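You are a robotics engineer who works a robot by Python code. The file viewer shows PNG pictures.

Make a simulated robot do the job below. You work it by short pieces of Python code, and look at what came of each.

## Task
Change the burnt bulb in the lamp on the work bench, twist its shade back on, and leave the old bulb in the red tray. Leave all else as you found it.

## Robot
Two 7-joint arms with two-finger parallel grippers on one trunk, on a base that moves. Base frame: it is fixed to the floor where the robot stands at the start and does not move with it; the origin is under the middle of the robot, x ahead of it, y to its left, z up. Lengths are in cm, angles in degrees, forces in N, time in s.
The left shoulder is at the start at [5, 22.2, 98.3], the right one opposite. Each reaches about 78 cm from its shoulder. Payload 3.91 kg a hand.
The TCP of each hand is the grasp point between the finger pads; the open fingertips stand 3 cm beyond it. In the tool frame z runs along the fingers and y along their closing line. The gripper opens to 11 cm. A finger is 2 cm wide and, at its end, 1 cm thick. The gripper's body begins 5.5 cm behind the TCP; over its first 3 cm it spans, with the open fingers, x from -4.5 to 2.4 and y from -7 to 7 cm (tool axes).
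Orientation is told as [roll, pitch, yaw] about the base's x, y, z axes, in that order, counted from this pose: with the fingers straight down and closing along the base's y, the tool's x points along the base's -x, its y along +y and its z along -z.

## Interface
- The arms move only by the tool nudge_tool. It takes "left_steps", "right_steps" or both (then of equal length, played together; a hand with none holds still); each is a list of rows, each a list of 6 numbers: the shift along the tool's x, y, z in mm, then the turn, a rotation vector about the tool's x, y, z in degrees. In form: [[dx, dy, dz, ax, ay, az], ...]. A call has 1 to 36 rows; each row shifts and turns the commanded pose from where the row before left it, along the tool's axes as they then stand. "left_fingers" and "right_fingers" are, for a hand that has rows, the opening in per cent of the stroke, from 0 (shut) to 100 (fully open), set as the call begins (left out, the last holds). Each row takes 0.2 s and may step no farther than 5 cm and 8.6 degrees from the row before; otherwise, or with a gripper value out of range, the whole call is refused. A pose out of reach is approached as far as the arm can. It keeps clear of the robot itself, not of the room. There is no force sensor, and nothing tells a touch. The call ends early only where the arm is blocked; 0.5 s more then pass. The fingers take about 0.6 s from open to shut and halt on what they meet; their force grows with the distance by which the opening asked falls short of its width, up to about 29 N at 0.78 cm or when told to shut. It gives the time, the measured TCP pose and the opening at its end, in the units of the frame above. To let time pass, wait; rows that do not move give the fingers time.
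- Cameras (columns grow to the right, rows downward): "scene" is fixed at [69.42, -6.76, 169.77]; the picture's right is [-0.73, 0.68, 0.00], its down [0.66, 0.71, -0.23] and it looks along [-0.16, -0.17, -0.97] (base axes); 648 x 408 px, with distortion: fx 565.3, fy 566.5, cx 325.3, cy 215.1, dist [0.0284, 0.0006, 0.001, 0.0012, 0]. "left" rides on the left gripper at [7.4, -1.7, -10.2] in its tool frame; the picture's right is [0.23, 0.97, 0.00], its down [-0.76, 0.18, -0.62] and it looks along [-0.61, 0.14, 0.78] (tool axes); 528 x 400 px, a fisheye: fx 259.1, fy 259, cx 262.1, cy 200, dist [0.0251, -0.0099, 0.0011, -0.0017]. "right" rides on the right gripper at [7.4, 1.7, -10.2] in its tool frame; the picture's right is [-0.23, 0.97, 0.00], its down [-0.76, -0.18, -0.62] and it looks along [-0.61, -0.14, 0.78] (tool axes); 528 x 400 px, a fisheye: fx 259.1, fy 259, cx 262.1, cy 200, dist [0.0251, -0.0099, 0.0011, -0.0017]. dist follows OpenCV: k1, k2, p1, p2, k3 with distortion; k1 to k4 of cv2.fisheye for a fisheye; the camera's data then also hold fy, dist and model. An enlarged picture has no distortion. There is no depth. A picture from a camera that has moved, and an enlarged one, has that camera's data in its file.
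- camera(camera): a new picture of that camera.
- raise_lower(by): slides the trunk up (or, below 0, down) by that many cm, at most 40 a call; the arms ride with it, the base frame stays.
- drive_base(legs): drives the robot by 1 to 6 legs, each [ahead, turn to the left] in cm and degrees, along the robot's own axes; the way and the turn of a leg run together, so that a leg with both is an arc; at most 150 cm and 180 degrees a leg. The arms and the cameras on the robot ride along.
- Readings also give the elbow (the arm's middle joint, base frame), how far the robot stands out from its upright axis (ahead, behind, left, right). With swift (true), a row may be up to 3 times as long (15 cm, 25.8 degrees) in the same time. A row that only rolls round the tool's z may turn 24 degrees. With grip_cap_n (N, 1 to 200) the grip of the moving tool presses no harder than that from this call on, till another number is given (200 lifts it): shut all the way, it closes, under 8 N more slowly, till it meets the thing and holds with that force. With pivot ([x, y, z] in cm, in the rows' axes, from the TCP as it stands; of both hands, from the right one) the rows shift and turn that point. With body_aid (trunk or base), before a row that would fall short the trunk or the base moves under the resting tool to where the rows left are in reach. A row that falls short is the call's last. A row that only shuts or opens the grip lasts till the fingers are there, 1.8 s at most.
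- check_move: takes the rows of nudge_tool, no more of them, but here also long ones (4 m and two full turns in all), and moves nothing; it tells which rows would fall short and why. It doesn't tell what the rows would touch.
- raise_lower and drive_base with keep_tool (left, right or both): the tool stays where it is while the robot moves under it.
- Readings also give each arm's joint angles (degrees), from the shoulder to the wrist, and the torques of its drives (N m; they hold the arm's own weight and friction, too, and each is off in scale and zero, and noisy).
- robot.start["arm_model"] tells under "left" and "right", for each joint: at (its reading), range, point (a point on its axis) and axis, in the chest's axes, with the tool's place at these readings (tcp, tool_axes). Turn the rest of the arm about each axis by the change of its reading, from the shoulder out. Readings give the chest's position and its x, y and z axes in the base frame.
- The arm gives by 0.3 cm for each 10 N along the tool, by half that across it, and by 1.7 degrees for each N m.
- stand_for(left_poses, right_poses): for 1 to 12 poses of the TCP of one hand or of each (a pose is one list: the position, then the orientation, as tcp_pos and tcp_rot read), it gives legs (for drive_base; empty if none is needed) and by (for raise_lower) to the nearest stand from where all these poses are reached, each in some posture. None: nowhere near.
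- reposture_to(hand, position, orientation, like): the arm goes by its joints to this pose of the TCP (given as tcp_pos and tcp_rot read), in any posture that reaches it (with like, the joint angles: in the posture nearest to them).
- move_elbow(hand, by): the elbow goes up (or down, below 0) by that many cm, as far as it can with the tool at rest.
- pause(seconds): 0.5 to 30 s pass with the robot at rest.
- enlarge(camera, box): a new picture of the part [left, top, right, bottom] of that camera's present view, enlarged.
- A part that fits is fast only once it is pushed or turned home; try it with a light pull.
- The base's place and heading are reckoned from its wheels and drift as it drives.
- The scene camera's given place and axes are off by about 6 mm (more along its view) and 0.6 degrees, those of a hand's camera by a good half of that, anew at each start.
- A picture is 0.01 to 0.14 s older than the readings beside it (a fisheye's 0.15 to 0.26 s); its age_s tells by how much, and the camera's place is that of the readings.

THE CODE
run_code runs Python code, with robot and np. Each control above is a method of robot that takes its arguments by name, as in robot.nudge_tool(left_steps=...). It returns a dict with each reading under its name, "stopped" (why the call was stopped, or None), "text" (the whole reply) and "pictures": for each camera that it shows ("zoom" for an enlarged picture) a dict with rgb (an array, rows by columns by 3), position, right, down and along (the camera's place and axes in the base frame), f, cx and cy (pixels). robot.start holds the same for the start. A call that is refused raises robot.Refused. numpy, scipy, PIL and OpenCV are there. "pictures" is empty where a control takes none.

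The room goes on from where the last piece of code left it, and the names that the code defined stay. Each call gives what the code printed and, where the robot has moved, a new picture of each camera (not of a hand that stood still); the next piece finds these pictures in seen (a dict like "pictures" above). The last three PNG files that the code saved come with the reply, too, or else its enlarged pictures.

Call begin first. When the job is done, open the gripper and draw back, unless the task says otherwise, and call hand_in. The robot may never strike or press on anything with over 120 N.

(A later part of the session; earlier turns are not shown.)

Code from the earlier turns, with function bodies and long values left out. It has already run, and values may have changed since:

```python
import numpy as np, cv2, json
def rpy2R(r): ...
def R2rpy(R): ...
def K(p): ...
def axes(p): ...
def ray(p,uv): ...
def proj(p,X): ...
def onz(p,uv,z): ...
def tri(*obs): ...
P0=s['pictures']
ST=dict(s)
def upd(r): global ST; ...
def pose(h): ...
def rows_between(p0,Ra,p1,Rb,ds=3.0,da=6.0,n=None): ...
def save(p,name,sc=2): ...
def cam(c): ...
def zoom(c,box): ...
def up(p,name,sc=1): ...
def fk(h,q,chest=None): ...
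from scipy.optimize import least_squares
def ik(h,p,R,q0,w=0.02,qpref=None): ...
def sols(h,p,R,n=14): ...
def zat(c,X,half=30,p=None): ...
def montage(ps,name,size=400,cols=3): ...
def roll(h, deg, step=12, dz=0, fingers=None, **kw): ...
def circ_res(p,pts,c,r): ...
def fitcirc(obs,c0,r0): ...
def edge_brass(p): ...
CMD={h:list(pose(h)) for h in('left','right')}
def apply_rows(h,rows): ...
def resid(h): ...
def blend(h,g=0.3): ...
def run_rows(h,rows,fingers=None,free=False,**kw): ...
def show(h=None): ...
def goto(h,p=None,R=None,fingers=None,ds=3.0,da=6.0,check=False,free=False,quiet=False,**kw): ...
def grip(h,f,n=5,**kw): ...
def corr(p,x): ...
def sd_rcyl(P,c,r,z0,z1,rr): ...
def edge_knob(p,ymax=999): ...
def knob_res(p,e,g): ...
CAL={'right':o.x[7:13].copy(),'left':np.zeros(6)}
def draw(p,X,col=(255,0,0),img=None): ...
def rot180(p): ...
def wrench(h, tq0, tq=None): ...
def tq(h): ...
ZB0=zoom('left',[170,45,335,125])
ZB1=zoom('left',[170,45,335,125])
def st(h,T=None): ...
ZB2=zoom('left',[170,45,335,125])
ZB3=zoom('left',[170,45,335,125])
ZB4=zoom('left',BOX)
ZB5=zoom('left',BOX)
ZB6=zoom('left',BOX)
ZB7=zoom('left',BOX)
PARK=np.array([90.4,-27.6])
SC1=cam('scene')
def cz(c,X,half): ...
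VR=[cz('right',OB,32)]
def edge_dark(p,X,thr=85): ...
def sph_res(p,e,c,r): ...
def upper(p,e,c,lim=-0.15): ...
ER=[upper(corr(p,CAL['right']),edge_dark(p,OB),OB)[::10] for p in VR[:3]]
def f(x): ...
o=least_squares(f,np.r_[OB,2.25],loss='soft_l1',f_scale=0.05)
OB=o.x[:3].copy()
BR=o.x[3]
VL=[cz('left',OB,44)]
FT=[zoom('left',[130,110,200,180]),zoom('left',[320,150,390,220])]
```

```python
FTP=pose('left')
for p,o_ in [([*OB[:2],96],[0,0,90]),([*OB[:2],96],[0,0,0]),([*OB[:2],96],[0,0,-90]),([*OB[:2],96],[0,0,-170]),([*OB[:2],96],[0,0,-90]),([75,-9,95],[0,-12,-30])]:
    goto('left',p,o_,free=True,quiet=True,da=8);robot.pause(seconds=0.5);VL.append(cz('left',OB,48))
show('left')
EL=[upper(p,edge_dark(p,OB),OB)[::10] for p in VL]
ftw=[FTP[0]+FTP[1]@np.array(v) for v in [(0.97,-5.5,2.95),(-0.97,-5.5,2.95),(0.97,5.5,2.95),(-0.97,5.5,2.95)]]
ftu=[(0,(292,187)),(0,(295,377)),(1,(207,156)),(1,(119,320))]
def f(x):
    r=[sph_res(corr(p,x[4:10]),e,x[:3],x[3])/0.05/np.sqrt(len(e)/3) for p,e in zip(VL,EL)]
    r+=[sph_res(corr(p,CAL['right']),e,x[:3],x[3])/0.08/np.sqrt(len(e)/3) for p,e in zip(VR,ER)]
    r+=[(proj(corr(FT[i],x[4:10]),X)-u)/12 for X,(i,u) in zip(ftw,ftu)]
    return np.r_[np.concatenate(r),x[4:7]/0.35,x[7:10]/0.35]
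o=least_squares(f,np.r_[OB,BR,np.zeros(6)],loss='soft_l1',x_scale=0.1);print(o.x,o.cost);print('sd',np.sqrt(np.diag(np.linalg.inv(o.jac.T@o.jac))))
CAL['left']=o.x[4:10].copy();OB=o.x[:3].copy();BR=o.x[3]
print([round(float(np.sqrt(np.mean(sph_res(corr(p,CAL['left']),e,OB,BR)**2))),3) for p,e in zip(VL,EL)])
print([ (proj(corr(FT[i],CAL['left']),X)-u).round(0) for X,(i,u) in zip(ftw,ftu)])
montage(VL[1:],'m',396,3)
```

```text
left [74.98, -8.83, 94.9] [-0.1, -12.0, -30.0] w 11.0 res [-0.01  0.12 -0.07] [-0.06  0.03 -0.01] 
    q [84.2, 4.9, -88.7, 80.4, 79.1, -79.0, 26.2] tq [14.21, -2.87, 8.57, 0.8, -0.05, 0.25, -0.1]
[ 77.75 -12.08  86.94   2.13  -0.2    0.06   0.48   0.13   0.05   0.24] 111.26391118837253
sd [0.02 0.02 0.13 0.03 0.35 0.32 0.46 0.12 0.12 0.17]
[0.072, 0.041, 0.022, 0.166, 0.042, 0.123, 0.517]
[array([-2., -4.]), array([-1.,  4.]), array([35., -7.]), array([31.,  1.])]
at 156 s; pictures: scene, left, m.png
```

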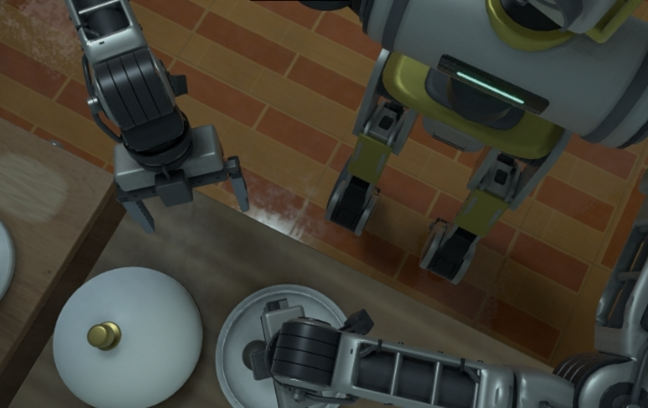

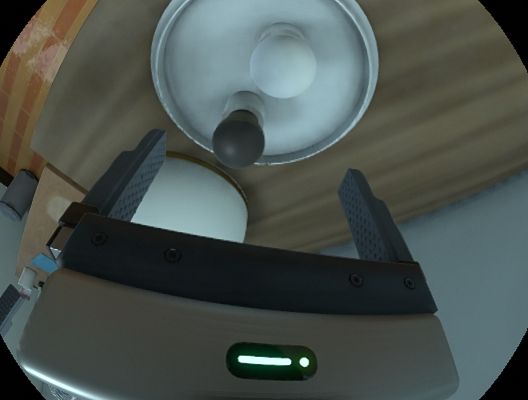

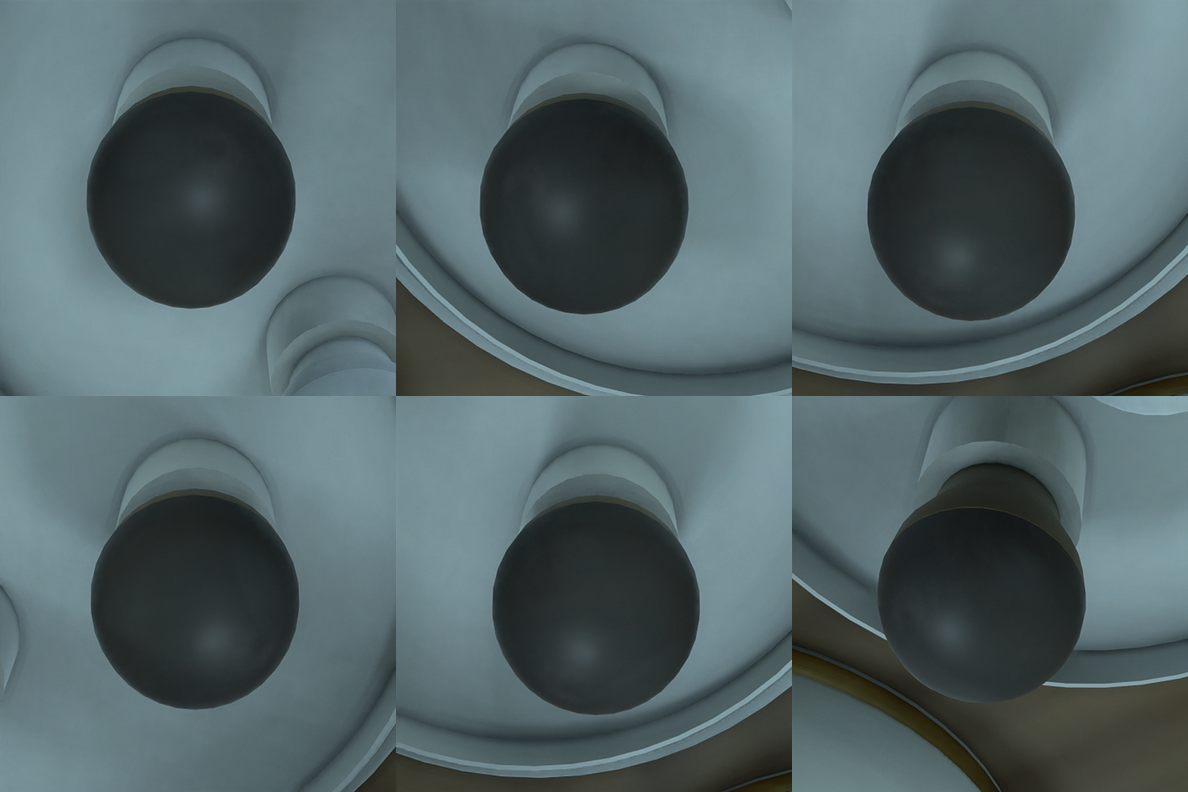

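```python
def toolcam(h):
    sg=1 if h=='left' else -1
    c=np.array([7.43,-1.74*sg,-10.17]);A=axes(P0[h]);R=rpy2R([0,0,0]);A=np.array([[0.2282*sg,0.9736,0],[-0.7610,0.1784*sg,-0.6237],[-0.6073,0.1423*sg,0.7816]]).T
    U,_,Vt=np.linalg.svd(A);return c,U@Vt
def tool_from_cam(h,p):
    c,A=toolcam(h);R=axes(p)@A.T;return p['position']-R@c,R
for p in VL: 
    t,R=tool_from_cam('left',p);print(t,R2rpy(R))
FTP=tool_from_cam('left',FT[0])
def f(x):
    r=[sph_res(corr(p,x[4:10]),e,x[:3],x[3])/0.05/np.sqrt(len(e)/3) for p,e in zip(VL[:6],EL)]
    r+=[sph_res(corr(p,CAL['right']),e,x[:3],x[3])/0.08/np.sqrt(len(e)/3) for p,e in zip(VR,ER)]
    ftw=[FTP[0]+FTP[1]@np.array(v) for v in [(0.97,-x[10],2.95),(-0.97,-x[10],2.95),(0.97,x[10],2.95),(-0.97,x[10],2.95)]]
    r+=[(proj(corr(FT[i],x[4:10]),X)-u)/10 for X,(i,u) in zip(ftw,ftu)]
    return np.r_[np.concatenate(r),x[4:7]/0.35,x[7:10]/0.35,(x[10]-5.5)/0.08]
o=least_squares(f,np.r_[OB,BR,np.zeros(6),5.5],loss='soft_l1',x_scale=0.1);print(o.x,o.cost);print('sd',np.sqrt(np.diag(np.linalg.inv(o.jac.T@o.jac))));print(o.fun[-15:])
CAL['left']=o.x[4:10].copy();OB=o.x[:3].copy();BR=o.x[3]
print([round(float(np.sqrt(np.mean(sph_res(corr(p,CAL['left']),e,OB,BR)**2))),3) for p,e in zip(VL,EL)])
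# gap vs twist
def gapm(z):
    im=cv2.GaussianBlur(z['rgb'].astype(float),(0,0),0.8);out=[]
    for x in range(170,300,10):
        col=im[:,x-2:x+3].mean(1);yb=col[:,1]-col[:,2]
        ys=np.arange(120,260)
        lum=col[:,2]
        # brass/glass edge (picture is upside down): strongest fall of G-B
        g=np.gradient(yb);y2=ys[np.argmin(g[ys])];w=np.clip(-g[y2-3:y2+4],0,None);y2=(w*np.arange(y2-3,y2+4)).sum()/w.sum()
        gl=np.gradient(lum);yy=np.arange(150,215);ok=yy[gl[yy]>4];y1=ok[0];w=np.clip(gl[y1-1:y1+4],0,None);y1=(w*np.arange(y1-1,y1+4)).sum()/w.sum()
        out.append((y1,y2))
    o=np.array(out);return np.median(o[:,0]).round(2),np.median(o[:,1]-o[:,0]).round(2)
for n,z in [('0',ZB0),('15',ZB1),('45a',ZB2),('45b',ZB3),('45c',ZB4),('87a',ZB5),('87b',ZB6),('177',ZB7)]:
    try: print(n,gapm(z))
    except Exception as ex: print(n,ex)
```

```text
[ 77.5  -12.05  97.78] [-0.05 -0.02  0.12]
[ 77.69 -11.91  95.94] [ 0.23 -0.07 89.52]
[ 77.76 -11.81  95.84] [-0.02 -0.13 -0.18]
[ 77.66 -12.11  95.77] [ -0.05   0.02 -90.21]
[ 77.75 -11.97  95.84] [  -0.12    0.12 -170.01]
[ 77.98 -11.95  95.79] [ -0.02   0.02 -90.09]
[75.1  -9.04 94.86] [ -0.24 -11.9  -30.13]
[ 77.75 -12.09  86.72   2.14  -0.58   0.1    0.03   0.18  -0.13   0.03   5.49] 34.257394777029546
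sd [0.02 0.02 0.14 0.03 0.51 0.33 0.28 0.11 0.16 0.18 0.06]
[ 0.22 -0.71  0.18 -0.41  0.37 -0.66  0.29 -0.4  -1.67  0.3   0.09  0.52 -0.38  0.08 -0.17]
[0.054, 0.032, 0.025, 0.149, 0.037, 0.138, 0.561]
0 (np.float64(180.31), np.float64(46.84))
15 (np.float64(177.11), np.float64(48.34))
45a (np.float64(182.33), np.float64(51.55))
45b index 0 is out of bounds for axis 0 with size 0
45c (np.float64(183.91), np.float64(51.67))
87a (np.float64(182.1), np.float64(53.91))
87b (np.float64(182.06), np.float64(54.29))
177 (np.float64(181.35), np.float64(64.83))
at 156 s; pictures: none, as the robot has not moved
```

```python
goto('right',[68,-28,93],[0,-45,55],check=True)
goto('right',[68,-28,93],[0,-45,55],free=True)
goto('left',[*OB[:2],96],[0,0,-30],fingers=56,free=True,quiet=True)
roll('left',-165,step=15,free=True);show('left')
goto('left',[*OB[:2],92.5],[0,0,-195],free=True,ds=1.5)
goto('left',[*OB[:2],88.4],[0,0,-195],free=True,ds=1)
robot.pause(seconds=0.5)
Z=[cz('right',[77.75,-12.1,85],55),cz('left',OB,75)]
montage([rot180(Z[0]),Z[1]],'m',528)
```

```text
every row is in reach
right [67.93, -28.09, 93.09] [-0.3, -44.8, 55.2] w 10.96 res [-0.05 -0.06  0.06] [-0.2  -0.04 -0.01] 
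    q [75.0, 92.9, -105.0, 144.0, 39.0, -32.0, 36.9] tq [2.26, 2.15, 2.34, 3.6, -0.2, 0.54, 0.01]
left [77.75, -12.16, 96.0] [-0.3, -0.1, 164.8] w 6.17 res [-0.   -0.03  0.01] [ 0.21 -0.01 -0.08] 
    q [86.5, -13.3, -89.5, 50.6, 86.5, -89.0, -151.0] tq [14.67, -3.44, 6.61, 0.41, -0.08, 0.03, 0.0]
left [77.88, -12.09, 92.46] [-0.2, -0.1, 165.0] w 6.17 res [ 0.09  0.   -0.03] [ 0.15  0.03 -0.  ] 
    q [83.5, -13.6, -90.8, 49.5, 84.6, -86.7, -151.3] tq [14.33, -2.9, 6.27, 1.28, -0.12, 0.16, 0.05]
left [77.78, -12.04, 88.39] [0.1, 0.1, 165.1] w 6.17 res [ 0.02  0.04 -0.01] [-0.09 -0.05  0.07] 
    q [79.0, -14.3, -92.4, 47.3, 81.9, -82.8, -152.2] tq [14.19, -3.97, 5.98, 1.0, -0.13, 0.22, -0.03]
at 164 s; pictures: scene, right, left, m.png
```

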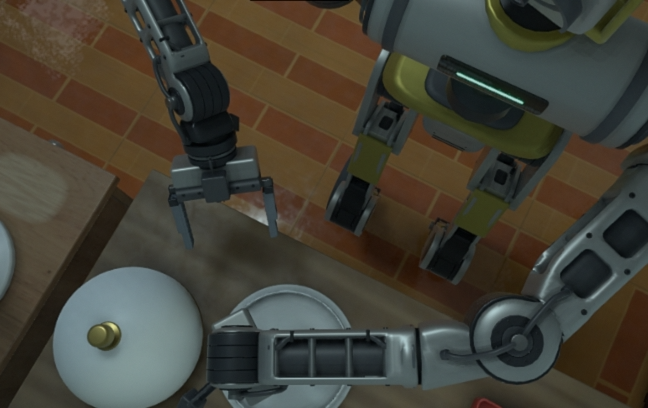

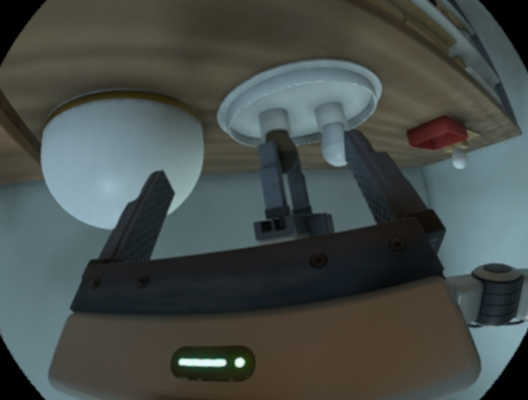

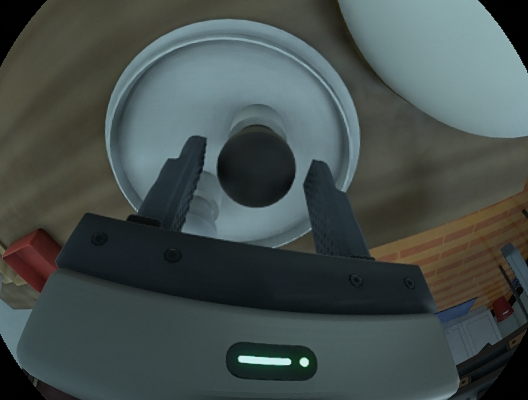

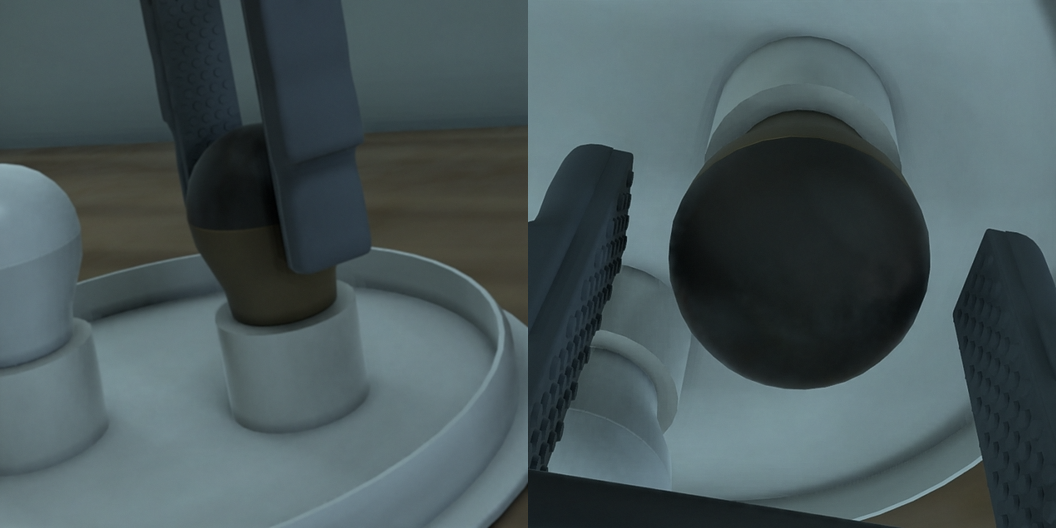

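```python
goto('left',[*OB[:2],87.7],ds=1,free=True,quiet=True)
RB=[205,45,395,185]
grip('left',56,2);TL0=tq('left');ZR0=zoom('right',RB);SCa=cam('scene')
grip('left',0,8,grip_cap_n=16);st('left',TL0)
goto('left',CMD['left'][0]+[0,0,-0.2],quiet=True);st('left',TL0)
for i in range(4):
    roll('left',4);st('left',TL0)
ZR1=zoom('right',RB)
montage([rot180(ZR0),rot180(ZR1)],'m',700)
```

```text
left [77.68, -12.2, 87.68] [0.1, 0.2, 165.1] w 6.17 res [-0.05 -0.08 -0.02] [-0.08 -0.1   0.08] 
    q [78.3, -14.5, -92.7, 46.7, 81.5, -82.1, -152.6] tq [14.59, -3.65, 5.8, 1.41, -0.03, 0.07, -0.04]
left [77.69, -12.15, 87.68] [0.1, 0.2, 165.1] w 4.37 res [-0.04 -0.03 -0.02] [-0.08 -0.1   0.08] 
    q [78.3, -14.5, -92.7, 46.7, 81.4, -82.1, -152.5] tq [14.55, -4.11, 5.78, 1.29, 0.02, 0.14, -0.04]
[77.69, -12.15, 87.68] [0.1, 0.2, 165.1] res [-0.04 -0.03 -0.02] [-0.08 -0.1   0.08] w 4.37 W [ 3.11 -1.9  -0.75  0.28  0.57  0.  ]
[77.69, -12.15, 87.68] [0.1, 0.2, 165.1] res [-0.04 -0.03  0.18] [-0.08 -0.1   0.08] w 4.37 W [ 9.92 -4.73 -7.31  0.75  1.66 -0.07]
[77.69, -12.16, 87.69] [0.1, 0.3, 168.4] res [-0.04 -0.04  0.19] [-0.09 -0.21 -0.62] w 4.37 W [ 2.73 -1.71 -4.86  0.2   0.33  0.2 ]
[77.69, -12.16, 87.69] [0.1, 0.4, 172.2] res [-0.04 -0.04  0.19] [-0.08 -0.32 -0.82] w 4.37 W [ 5.21 -2.98 -4.98  0.37  0.83  0.18]
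[77.7, -12.16, 87.69] [0.1, 0.1, 176.6] res [-0.03 -0.04  0.19] [-0.03 -0.03 -0.42] w 4.37 W [ 9.27 -4.86 -5.64  1.    2.11  0.09]
[77.69, -12.16, 87.7] [0.0, 0.2, -179.5] res [-0.04 -0.04  0.2 ] [ 0.07 -0.14 -0.52] w 4.37 W [ 4.32 -1.32 -5.49  0.31  0.98  0.1 ]
at 171 s; pictures: scene, left, m.png
```

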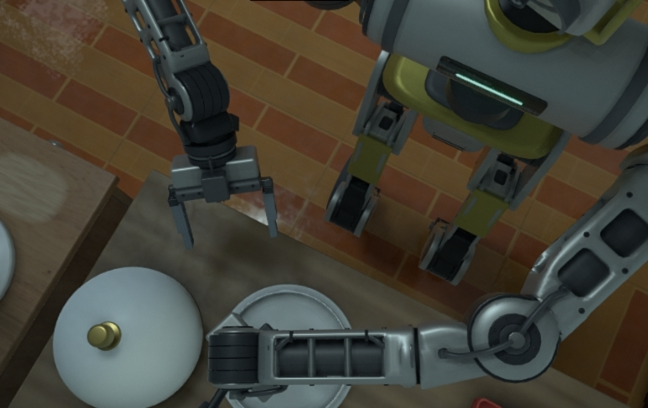

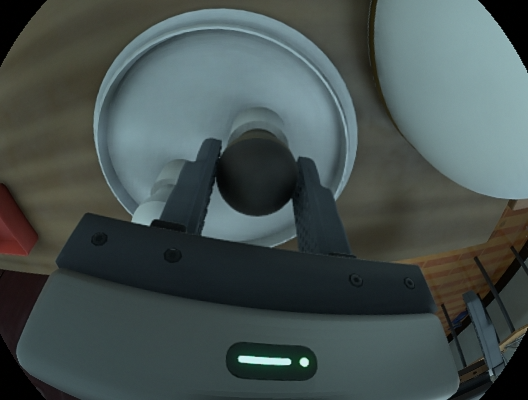

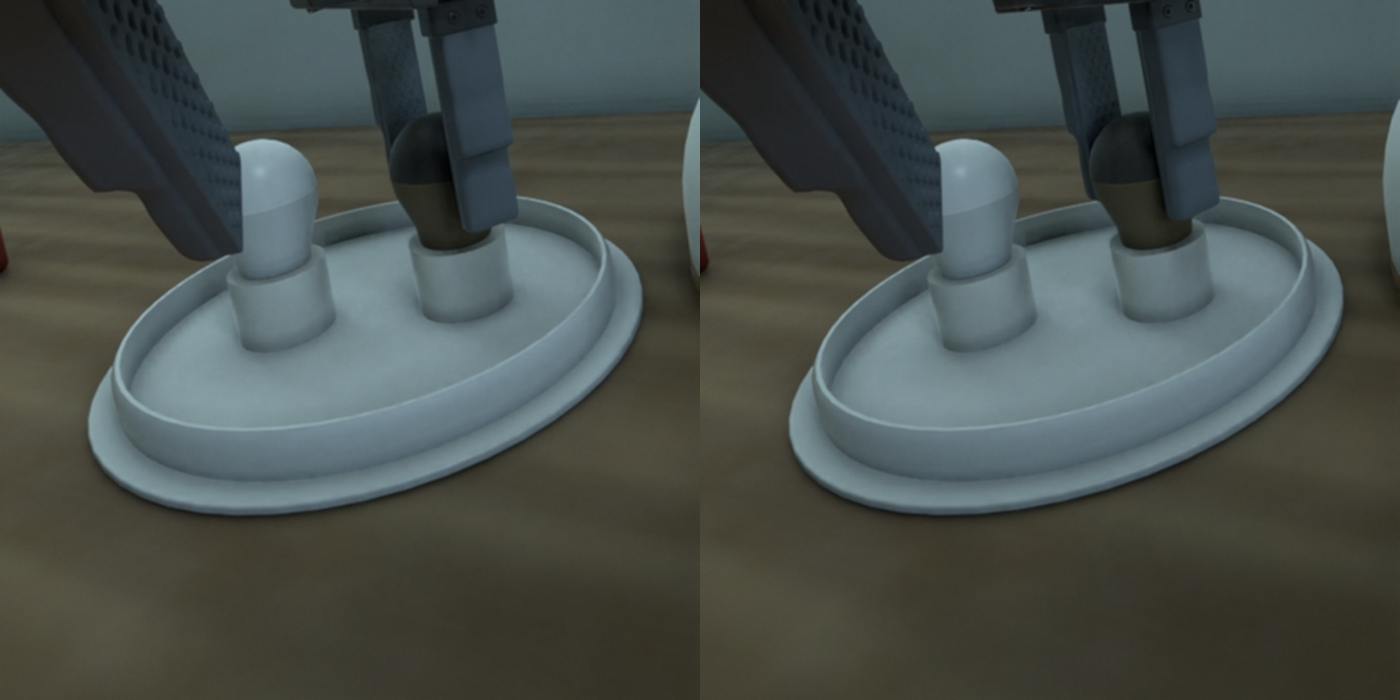

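```python
ZZ=[]
tot=16
for i in range(10):
    dz=float(np.clip(0.7*(resid('left')[0][2]-0.13),-0.03,0.12))
    roll('left',15,step=7.5,dz=dz);tot+=15;print(tot,end=' ');st('left',TL0)
    if i in(4,9): ZZ.append(zoom('right',[245,95,315,185]))
    if abs(tq('left')[6]-TL0[6])>0.4: break
ZR2=zoom('right',RB)
montage([rot180(z) for z in ZZ+[ZR2]],'m',528)
```

```text
31 [77.69, -12.17, 87.71] [0.2, 0.3, -164.2] res [-0.04 -0.05  0.16] [-0.04 -0.28 -0.22] w 4.37 W [ 5.56 -1.06 -6.37  0.5   1.2   0.06]
46 [77.69, -12.18, 87.73] [0.2, 0.2, -149.1] res [-0.04 -0.06  0.16] [ 0.   -0.21 -0.12] w 4.37 W [ 4.95 -1.41 -4.51  0.74  1.24  0.03]
61 [77.7, -12.18, 87.74] [0.2, -0.1, -133.9] res [-0.03 -0.06  0.15] [-0.14 -0.01  0.08] w 4.37 W [ 7.51 -1.94 -3.34  0.9   1.78  0.05]
76 [77.8, -12.03, 87.82] [0.3, -0.2, -118.8] res [0.07 0.09 0.22] [-0.25 -0.1   0.18] w 4.37 W [-4.46  2.28 -2.07  0.04 -0.33  0.03]
91 [77.8, -12.03, 87.83] [0.3, -0.2, -104.0] res [0.07 0.09 0.17] [-0.2  -0.18 -0.02] w 4.37 W [-1.66  0.92 -3.15  0.24  0.19  0.03]
106 [77.81, -12.03, 87.85] [0.3, -0.2, -89.2] res [0.08 0.09 0.16] [-0.12 -0.24 -0.22] w 4.37 W [ 3.2  -1.73 -1.97  0.68  1.07  0.01]
121 [77.82, -12.03, 87.86] [0.3, -0.2, -74.1] res [0.09 0.09 0.15] [-0.04 -0.28 -0.12] w 4.37 W [-7.74  2.68 -1.46 -0.23 -1.03  0.02]
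136 [77.84, -12.18, 87.84] [0.1, -0.4, -59.0] res [ 0.11 -0.06  0.12] [-0.22 -0.23 -0.02] w 4.37 W [ 4.29 -2.11 -2.78  0.84  1.35  0.07]
151 [77.85, -12.17, 87.85] [0.1, -0.4, -44.1] res [ 0.12 -0.05  0.14] [-0.14 -0.29 -0.12] w 4.37 W [-3.23  1.68 -3.16  0.03 -0.16  0.01]
166 [77.85, -12.16, 87.86] [0.1, -0.3, -29.0] res [ 0.12 -0.04  0.14] [ 0.01 -0.25 -0.02] w 4.37 W [-2.57  1.01 -3.71  0.32 -0.02  0.06]
at 178 s; pictures: scene, left, m.png
```

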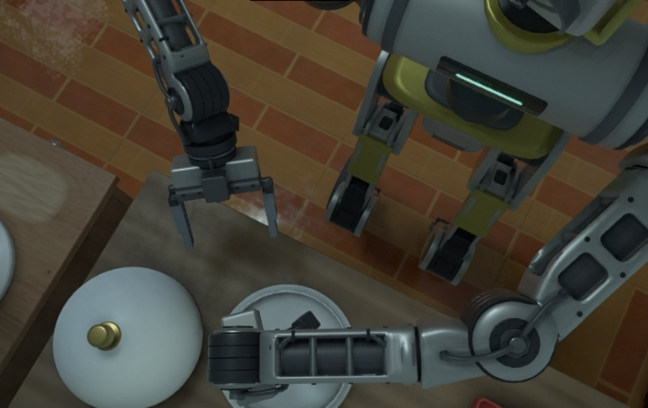

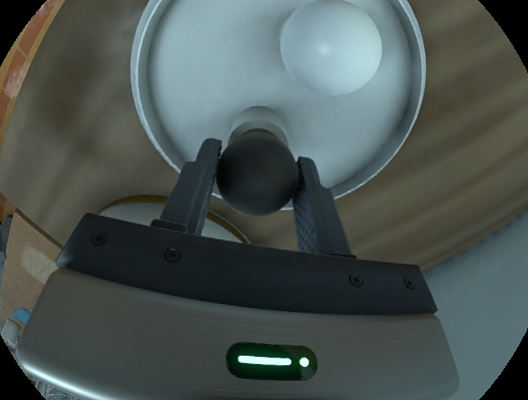

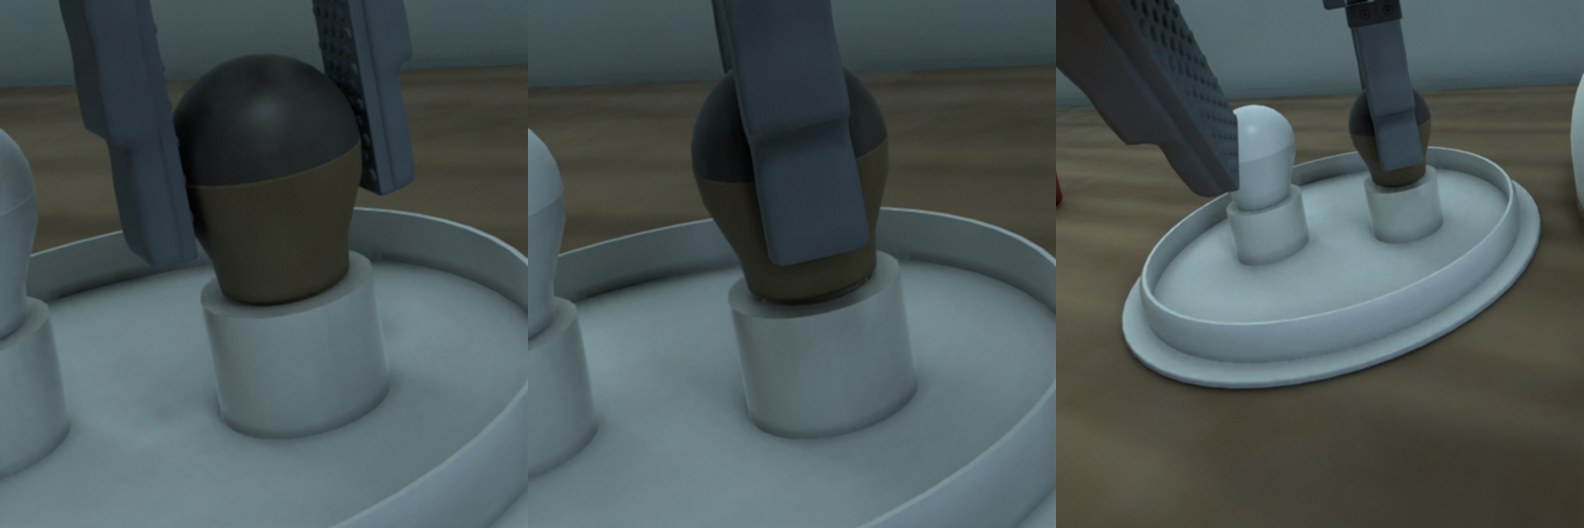

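```python
ZBX=[245,95,315,185]
def unscrew(deg,step=24):
    global tot
    n=int(np.ceil(deg/step))
    for i in range(n):
        dz=float(np.clip(0.363*deg/n/360+0.4*(resid('left')[0][2]-0.12),-0.05,0.12))
        roll('left',deg/n,dz=dz);tot+=deg/n;print(round(tot),end=' ');st('left',TL0)
        if abs(tq('left')[6]-TL0[6])>0.4: break
def pulltest(up=0.45):
    a=zoom('right',ZBX);z0=ST['left_tcp_pos'][2]
    goto('left',CMD['left'][0]+[0,0,up],ds=0.15,quiet=True);print('pull',round(ST['left_tcp_pos'][2]-z0,2),end=' ');st('left',TL0)
    b=zoom('right',ZBX);return a,b
unscrew(144)
a,b=pulltest()
show('left')
montage([rot180(a),rot180(b)],'m',528)
```

```text
190 [77.86, -12.15, 87.88] [-0.1, 0.0, -5.0] res [ 0.13 -0.03  0.13] [-0.03  0.07 -0.02] w 4.37 W [ 1.11 -2.81 -5.05  0.56  0.34  0.05]
214 [77.76, -12.16, 87.91] [0.1, -0.1, 19.3] res [ 0.03 -0.04  0.13] [0.2  0.   0.28] w 4.37 W [-7.65  1.39 -2.09 -0.3  -1.45  0.03]
238 [77.75, -12.15, 87.93] [-0.1, -0.1, 43.2] res [ 0.02 -0.03  0.12] [ 0.07 -0.08  0.18] w 4.37 W [-4.07 -0.09 -3.02 -0.04 -0.66  0.  ]
262 [77.73, -12.14, 87.95] [0.1, -0.2, 67.3] res [ 0.   -0.02  0.12] [0.29 0.08 0.28] w 4.37 W [-8.44  0.84 -3.16 -0.35 -1.33 -0.01]
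286 [77.71, -11.92, 87.87] [-0.1, 0.3, 91.0] res [-0.02  0.2   0.01] [-0.23 -0.04 -0.02] w 4.37 W [-2.95 -0.98 -3.14  0.64 -0.02  0.11]
310 [77.69, -11.93, 87.89] [-0.1, 0.2, 115.2] res [-0.04  0.19  0.05] [-0.07 -0.11  0.18] w 4.37 W [-2.6  -2.3  -4.15  0.45 -0.34 -0.  ]
pull 0.19 [77.75, -12.14, 88.08] [0.0, 0.3, 115.2] res [ 0.02 -0.02 -0.21] [-0.2  -0.06  0.18] w 4.37 W [-9.6   3.27  8.46 -0.62 -1.81  0.02]
left [77.75, -12.14, 88.08] [0.0, 0.3, 115.2] w 4.37 res [ 0.02 -0.02 -0.21] [-0.2  -0.06  0.18] 
    q [73.0, -14.5, -81.2, 47.2, 69.2, -87.9, 156.3] tq [17.2, -4.29, 7.42, 3.08, -0.04, 0.06, -0.03]
at 184 s; pictures: scene, left, m.png
```

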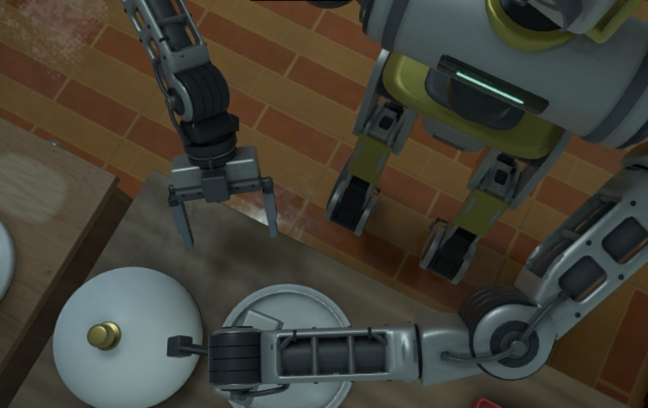

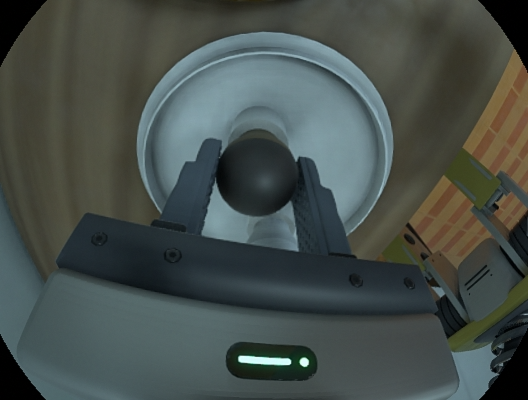

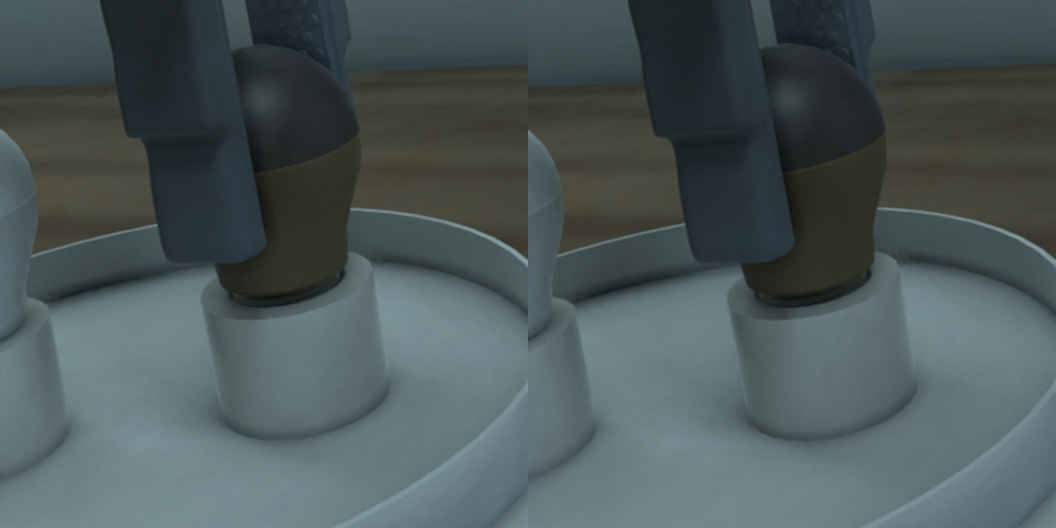

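```python
def regrip(deg,f=54):
    grip('left',f,4)
    roll('left',deg,step=20,free=True);st('left')
    global TL0
    TL0=tq('left')
    grip('left',0,7,grip_cap_n=16);st('left',TL0)
goto('left',CMD['left'][0]+[0,0,-0.3],ds=0.15,quiet=True);st('left',TL0)
regrip(-310)
goto('left',CMD['left'][0]+[0,0,-0.1],quiet=True)
unscrew(144)
a,b=pulltest(0.35)
montage([rot180(a),rot180(b)],'m',528)
```

```text
[77.6, -12.17, 87.92] [-0.1, 0.1, 115.1] res [-0.13 -0.05 -0.07] [ 0.02 -0.07  0.08] w 4.37 W [-0.13 -2.54  2.17  0.44  0.04 -0.05]
left [77.6, -12.17, 87.93] [-0.1, 0.2, 115.1] w 6.0 res [-0.13 -0.05 -0.06] [-0.07 -0.11  0.08] 
    q [72.9, -14.8, -81.3, 46.7, 69.1, -87.8, 156.0] tq [14.37, -4.05, 5.56, 2.2, -0.04, 0.12, -0.07]
[77.81, -12.0, 88.02] [0.0, -0.3, 164.9] res [0.06 0.08 0.02] [ 0.1   0.25 -0.08] w 6.0 W 
left [77.8, -12.03, 88.07] [0.3, 0.3, 164.8] w 4.3 res [0.05 0.05 0.07] [-0.34 -0.25 -0.19] 
    q [78.4, -14.4, -92.5, 46.9, 81.6, -82.2, -152.8] tq [15.78, -2.74, 5.59, 0.33, -0.51, 0.15, -0.01]
[77.8, -12.03, 88.07] [0.3, 0.3, 164.8] res [0.05 0.05 0.07] [-0.34 -0.25 -0.19] w 4.3 W [-0.59  2.98  1.69 -0.15 -0.47  0.04]
334 [77.81, -12.03, 88.09] [0.4, 0.0, -170.9] res [0.06 0.05 0.15] [-0.37 -0.1   0.12] w 4.3 W [ 4.    0.41 -3.64  0.36  0.45  0.05]
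358 [77.8, -12.02, 88.11] [0.3, 0.0, -147.1] res [0.05 0.06 0.13] [-0.23 -0.2  -0.08] w 4.3 W [-3.43  3.69 -2.86 -0.07 -0.5   0.04]
382 [77.8, -12.12, 88.01] [0.2, 0.2, -122.8] res [ 0.05 -0.04  0.  ] [ 0.09 -0.32  0.22] w 4.3 W [-5.65  1.89 -2.3  -0.16 -1.09  0.06]
406 [77.8, -12.11, 88.03] [0.3, 0.0, -98.8] res [ 0.05 -0.03  0.05] [-0.02 -0.34  0.22] w 4.3 W [-2.5   0.57 -3.23  0.04 -0.51  0.02]
430 [77.79, -12.11, 88.06] [0.4, -0.2, -75.2] res [ 0.04 -0.03  0.08] [-0.06 -0.48 -0.18] w 4.3 W [-0.72  0.13 -2.68  0.24 -0.05  0.01]
454 [77.73, -12.16, 88.23] [0.2, -0.2, -50.8] res [-0.02 -0.08  0.24] [-0.   -0.32  0.22] w 4.3 W [-7.07  3.09 -3.92 -0.2  -0.92 -0.01]
pull 0.0 [77.74, -12.16, 88.23] [0.3, 0.0, -50.9] res [-0.01 -0.08 -0.11] [ 0.21 -0.27  0.12] w 4.3 W [-12.     5.75   8.86  -0.79  -2.04  -0.03]
at 199 s; pictures: scene, left, m.png
```

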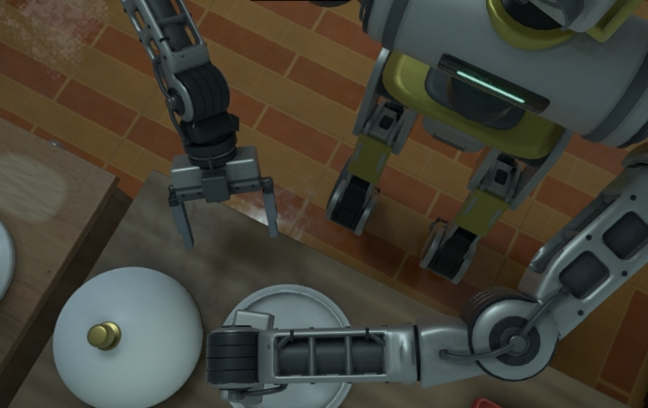

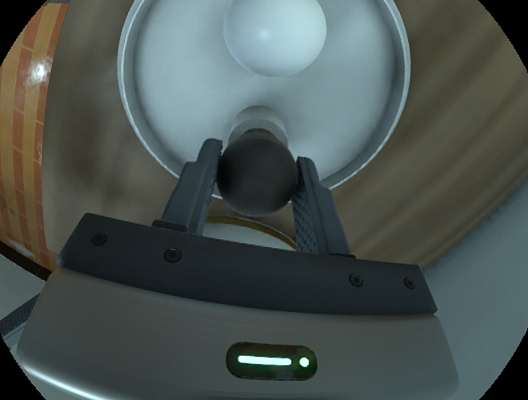

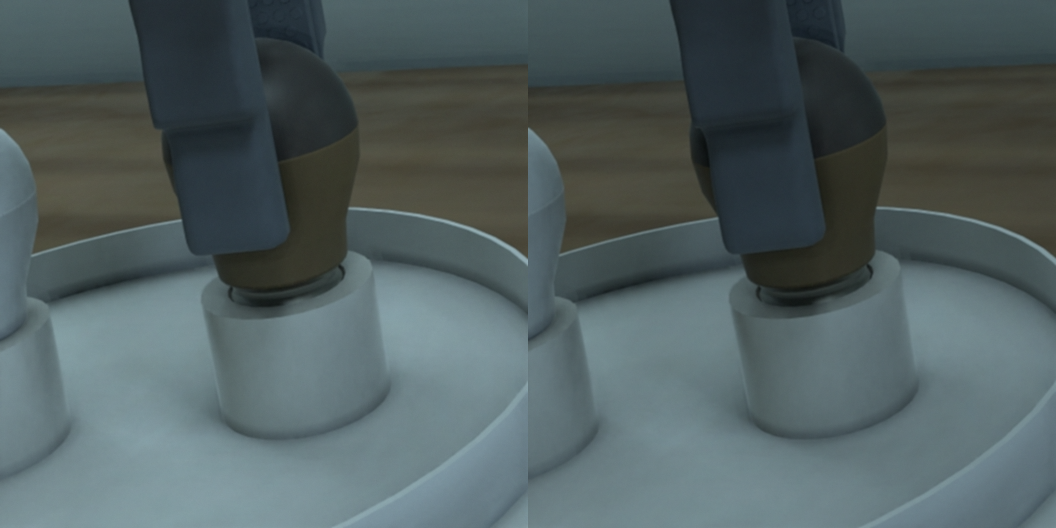

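```python
goto('left',CMD['left'][0]+[0,0,-0.3],ds=0.15,quiet=True);st('left',TL0)
def unscrew(deg,step=24):
    global tot
    n=int(np.ceil(deg/step))
    for i in range(n):
        roll('left',deg/n,dz=0.363*deg/n/360);tot+=deg/n;print(round(tot),end=' ');st('left',TL0)
        if abs(tq('left')[6]-TL0[6])>0.4: break
unscrew(166)
a,b=pulltest(0.35)
montage([rot180(a),rot180(b)],'m',528)
```

```text
[77.72, -12.12, 88.23] [0.3, -0.1, -50.9] res [-0.03 -0.04  0.19] [ 0.14 -0.34  0.12] w 4.3 W [-5.73  1.79 -0.2   0.02 -0.91 -0.07]
478 [77.72, -12.12, 88.25] [0.2, -0.1, -27.1] res [-0.03 -0.04  0.19] [ 0.16 -0.22  0.2 ] w 4.3 W [-9.54  3.11 -1.3  -0.56 -1.83  0.02]
501 [77.72, -12.12, 88.27] [0.2, -0.1, -3.4] res [-0.03 -0.04  0.19] [ 0.22 -0.15  0.19] w 4.3 W [-13.32   3.44  -1.95  -0.73  -2.28   0.02]
525 [77.75, -12.17, 88.26] [0.0, -0.1, 20.0] res [-0.   -0.09  0.15] [ 0.06 -0.14 -0.13] w 4.3 W [-8.24  2.9  -2.05 -0.48 -1.44  0.05]
549 [77.75, -12.17, 88.29] [0.0, 0.0, 43.7] res [-0.   -0.09  0.16] [ 0.03 -0.04 -0.14] w 4.3 W [-10.38   2.36  -0.89  -0.33  -1.96   0.03]
573 [77.75, -12.17, 88.31] [0.0, 0.0, 67.6] res [-0.   -0.09  0.15] [ 0.03 -0.04  0.04] w 4.3 W [-6.89 -0.05 -1.66  0.1  -1.31  0.09]
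596 [77.77, -12.12, 88.38] [0.0, -0.1, 91.1] res [ 0.02 -0.04  0.2 ] [ 0.13 -0.04 -0.17] w 4.3 W [-10.28   2.47  -0.58  -0.46  -1.9    0.07]
620 [77.78, -12.12, 88.41] [0.1, 0.0, 114.8] res [ 0.03 -0.04  0.21] [-0.02  0.05 -0.18] w 4.3 W [-10.99   3.07  -1.79  -0.41  -2.19   0.04]
pull -0.12 [77.73, -12.11, 88.29] [0.1, 0.0, 114.8] res [-0.02 -0.03 -0.26] [-0.02  0.05 -0.18] w 4.3 W [-12.79   4.37   9.79  -0.71  -2.35   0.02]
at 207 s; pictures: scene, left, m.png
```

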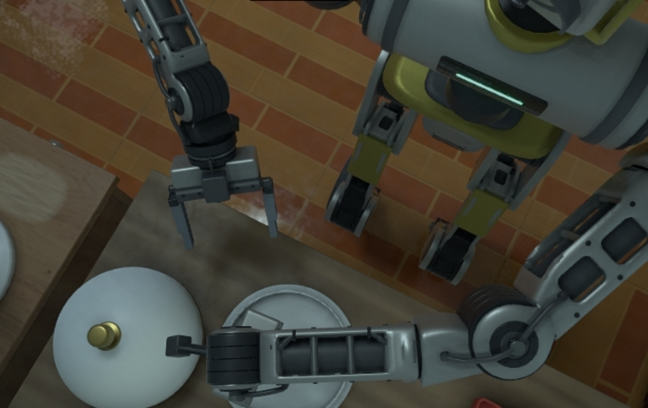

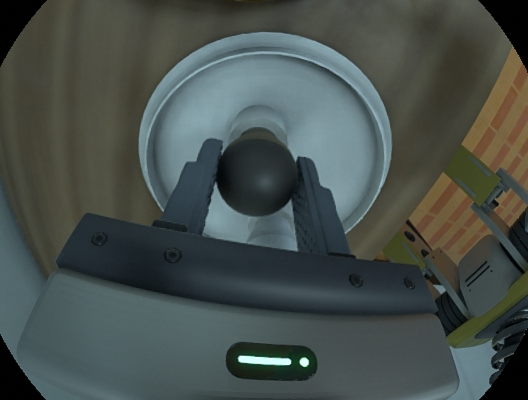

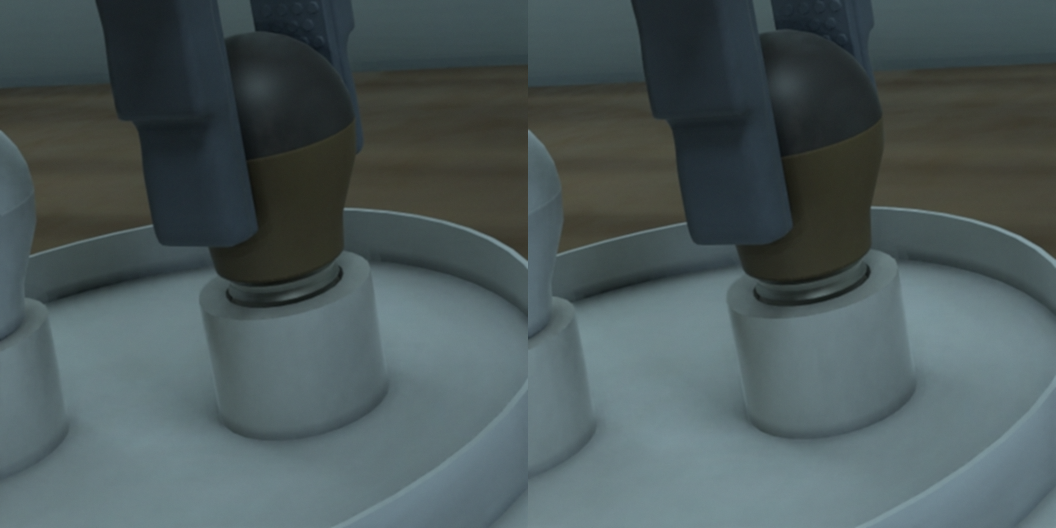

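```python
goto('left',CMD['left'][0]+[0,0,-0.22],ds=0.15,quiet=True);st('left',TL0)
regrip(-310)
goto('left',CMD['left'][0]+[0,0,-0.12],quiet=True)
unscrew(120)
a,b=pulltest(0.5)
montage([rot180(a),rot180(b)],'m',528)
```

```text
[77.81, -12.14, 88.26] [0.1, -0.1, 114.8] res [ 0.06 -0.06 -0.07] [ 0.07  0.09 -0.18] w 4.28 W [-14.87   4.17   6.24  -0.75  -2.87  -0.03]
left [77.85, -12.07, 88.4] [0.1, -0.1, 114.8] w 5.89 res [0.1  0.01 0.07] [ 0.07  0.09 -0.18] 
    q [73.3, -15.0, -80.3, 46.7, 68.7, -89.0, 155.5] tq [14.1, -4.16, 5.47, 2.26, -0.03, 0.13, -0.05]
[77.73, -12.05, 88.44] [0.3, 0.2, 164.7] res [-0.02  0.02  0.07] [-0.22 -0.11 -0.2 ] w 5.89 W 
left [77.74, -12.06, 88.46] [0.1, 0.0, 164.8] w 4.34 res [-0.01  0.01  0.09] [ 0.02  0.03 -0.1 ] 
    q [80.0, -14.4, -93.8, 47.1, 83.9, -82.5, -152.7] tq [14.88, -3.68, 5.93, 0.85, -0.05, 0.11, -0.08]
[77.74, -12.06, 88.46] [0.1, 0.0, 164.8] res [-0.01  0.01  0.09] [ 0.02  0.03 -0.1 ] w 4.34 W [ 2.64 -0.85  0.01  0.21  0.59 -0.04]
644 [77.74, -12.08, 88.48] [0.2, 0.0, -171.2] res [-0.01 -0.01  0.21] [-0.08 -0.03 -0.1 ] w 4.34 W [-0.32 -0.05 -3.82  0.08  0.06  0.02]
668 [77.67, -12.03, 88.45] [0.1, 0.1, -147.3] res [-0.08  0.04  0.16] [ 0.09 -0.13 -0.2 ] w 4.34 W [-5.53  0.7  -5.15 -0.07 -0.94  0.07]
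692 [77.69, -12.05, 88.47] [0.1, 0.2, -123.2] res [-0.06  0.02  0.15] [ 0.23 -0.19 -0.1 ] w 4.34 W [-3.86  0.76 -2.2  -0.04 -0.68 -0.  ]
716 [77.7, -12.06, 88.49] [0.1, 0.2, -99.0] res [-0.05  0.01  0.15] [ 0.3  -0.12  0.1 ] w 4.34 W [-3.37  0.86 -3.08 -0.14 -0.57  0.05]
740 [77.71, -12.02, 88.5] [0.1, 0.0, -75.1] res [-0.04  0.05  0.13] [ 0.15 -0.09  0.  ] w 4.34 W [ 1.66 -1.88 -4.19  0.44  0.45 -0.03]
pull 0.44 [77.72, -12.16, 88.94] [0.1, 0.0, -75.2] res [-0.03 -0.09  0.07] [ 0.15 -0.09 -0.1 ] w 4.34 W [-3.71  1.31  2.28 -0.17 -0.49 -0.04]
at 221 s; pictures: scene, left, m.png
```

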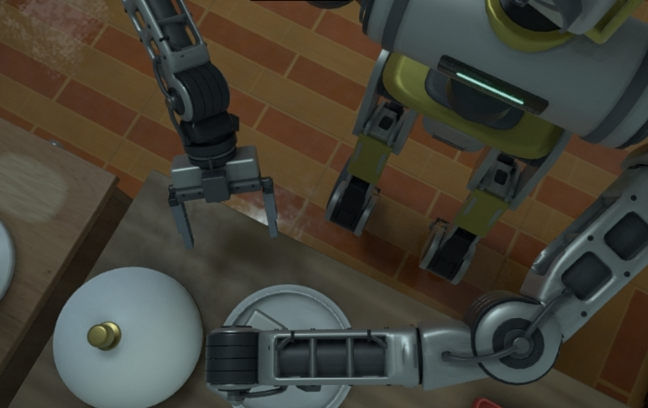

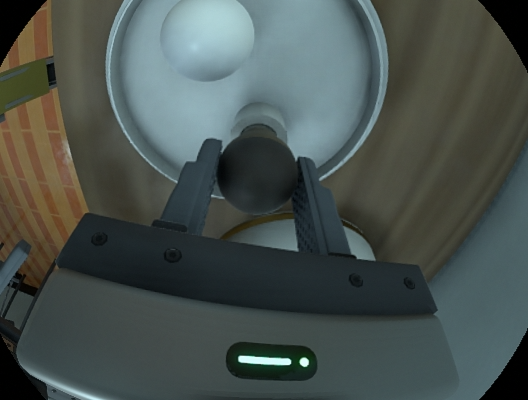

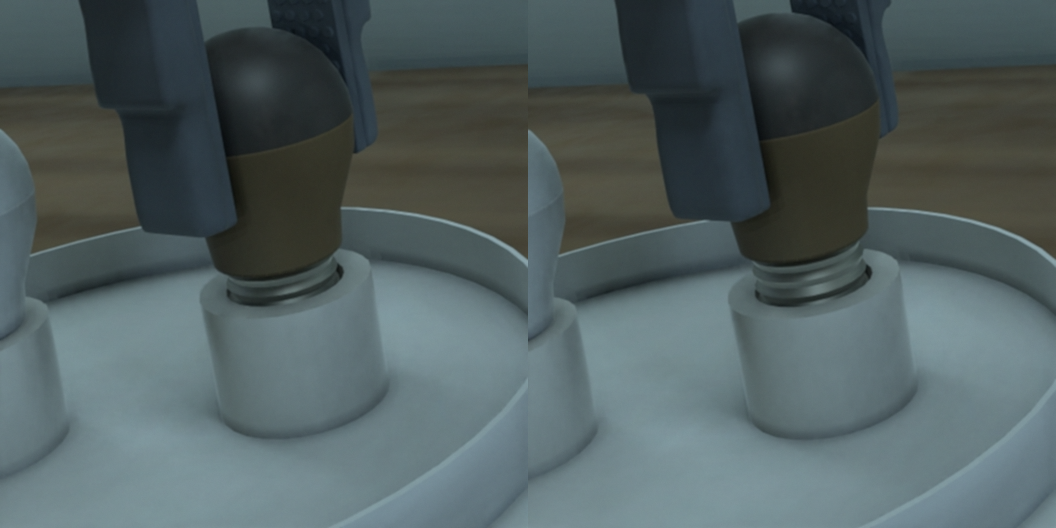

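```python
SOCK_TCP=np.array([77.73,-12.07,88.5])
goto('left',CMD['left'][0]+[0,0,2.5],ds=0.4,quiet=True);st('left',TL0)
a=zoom('right',[240,95,330,205])
goto('left',CMD['left'][0]+[0,0,3],ds=1,quiet=True);st('left',TL0)
b=zoom('right',[235,90,355,210]);PB=pose('left')
c=cz('left',[77.75,-12.1,84],60)
montage([rot180(a),rot180(b),c],'m',528)
print(a['rgb'].shape,b['rgb'].shape)
```

```text
[77.71, -12.0, 91.42] [0.1, 0.0, -75.2] res [-0.04  0.07  0.05] [ 0.15 -0.09 -0.1 ] w 4.34 W [-1.14  0.56  0.24 -0.02 -0.07  0.01]
[77.74, -11.88, 94.38] [0.2, 0.0, -75.1] res [-0.01  0.19  0.01] [ 0.17 -0.19  0.  ] w 4.34 W [ 2.4  -0.97  2.46  0.25  0.64  0.01]
(528, 528, 3) (528, 528, 3)
at 224 s; pictures: scene, left, m.png
```

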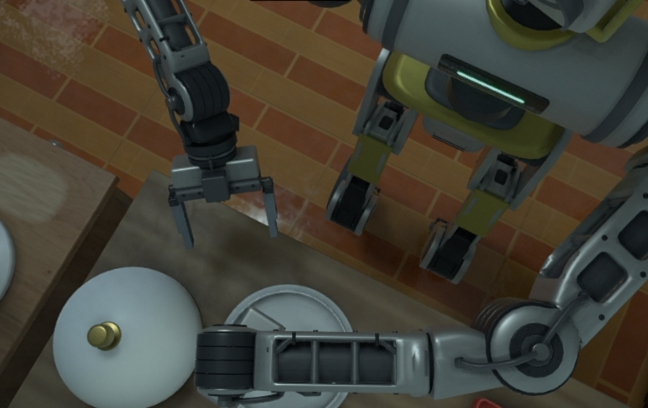

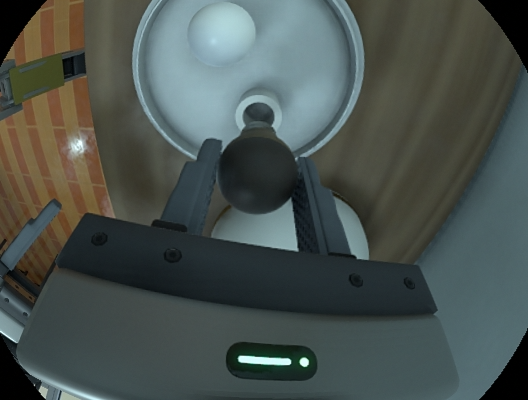

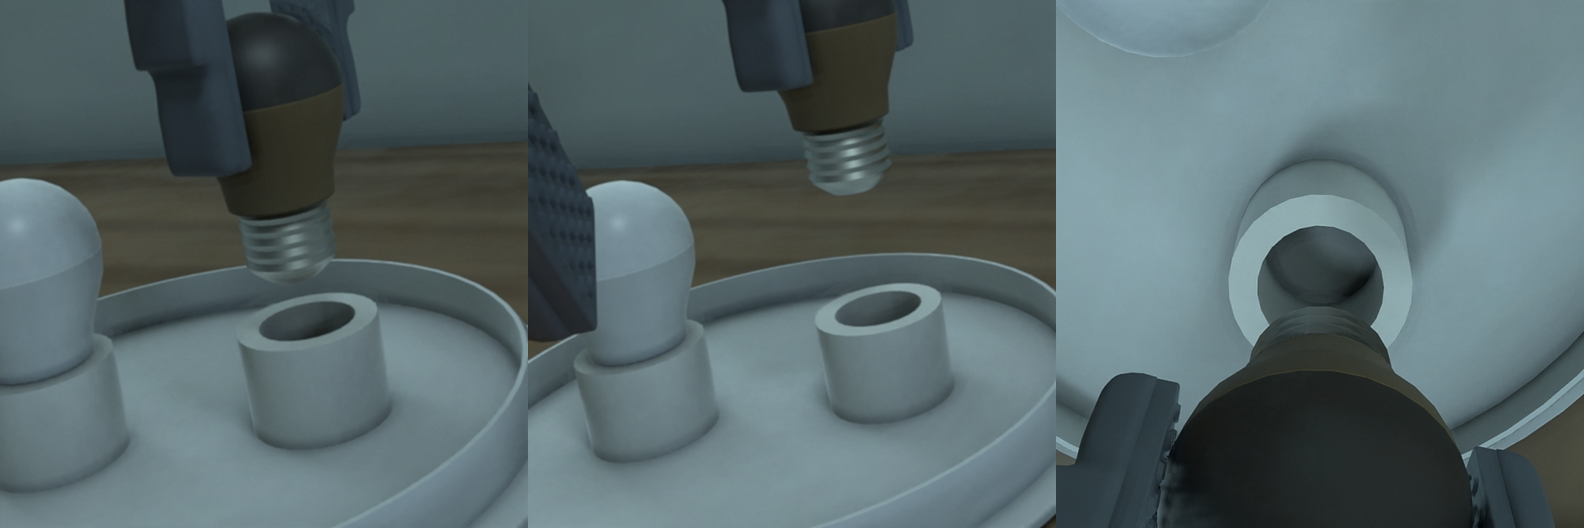

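```python
def onaxis(p,uv,xy):
    d=ray(p,uv);o=p['position'];t=((np.array(xy)-o[:2])@d[:2])/(d[:2]@d[:2]);X=o+t*d
    return X,np.cross(np.r_[d[:2],0]/np.linalg.norm(d[:2]),np.r_[X[:2]-xy,0])[2].round(2)
fl=lambda u:(527-u[0],527-u[1])
ac=corr(a,CAL['right']);bc=corr(b,CAL['right']);cc=corr(c,CAL['left'])
print('tip',onaxis(ac,fl((293,280)),[77.73,-12.05]),'socket top',onaxis(ac,fl((307,321)),[77.73,-12.05]),onaxis(bc,fl((351,309)),[77.73,-12.05]))
print('socket',tri((ac,fl((307,321))),(cc,(264,287))))
SOCKVIEW=(a,b,c)
goto('left',[77.7,-12,100],ds=2,free=True,quiet=True)
goto('left',[62,23,100],[0,0,-70],ds=2.5,free=True)
robot.pause(seconds=0.5);TA=cam('left')
goto('left',[58,22,100],[0,0,20],free=True)
robot.pause(seconds=0.5);TB=cam('left')
montage([TA,TB],'m',792,2)
```

```text
tip (array([ 77.69, -12.02,  84.43]), np.float64(0.05)) socket top (array([ 77.84, -12.13,  83.2 ]), np.float64(-0.14)) (array([ 77.85, -12.14,  83.18]), np.float64(-0.15))
socket (array([ 77.77, -12.26,  83.26]), [0.02, 0.02])
left [61.96, 23.02, 99.83] [-0.1, -0.3, -70.2] w 4.34 res [-0.03  0.01 -0.12] [-0.22 -0.01 -0.14] 
    q [83.7, 55.8, -78.0, 101.3, 88.0, -97.3, -44.7] tq [12.47, -2.26, 7.65, 0.67, -0.12, -0.05, -0.04]
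left [57.9, 22.04, 99.96] [0.3, -0.2, 20.2] w 4.34 res [-0.07  0.03 -0.03] [ 0.25 -0.06  0.14] 
    q [84.5, 62.2, -78.9, 112.1, 89.6, -96.7, 50.1] tq [9.8, -2.29, 8.58, 0.48, -0.06, 0.05, -0.07]
at 234 s; pictures: scene, left, m.png
```

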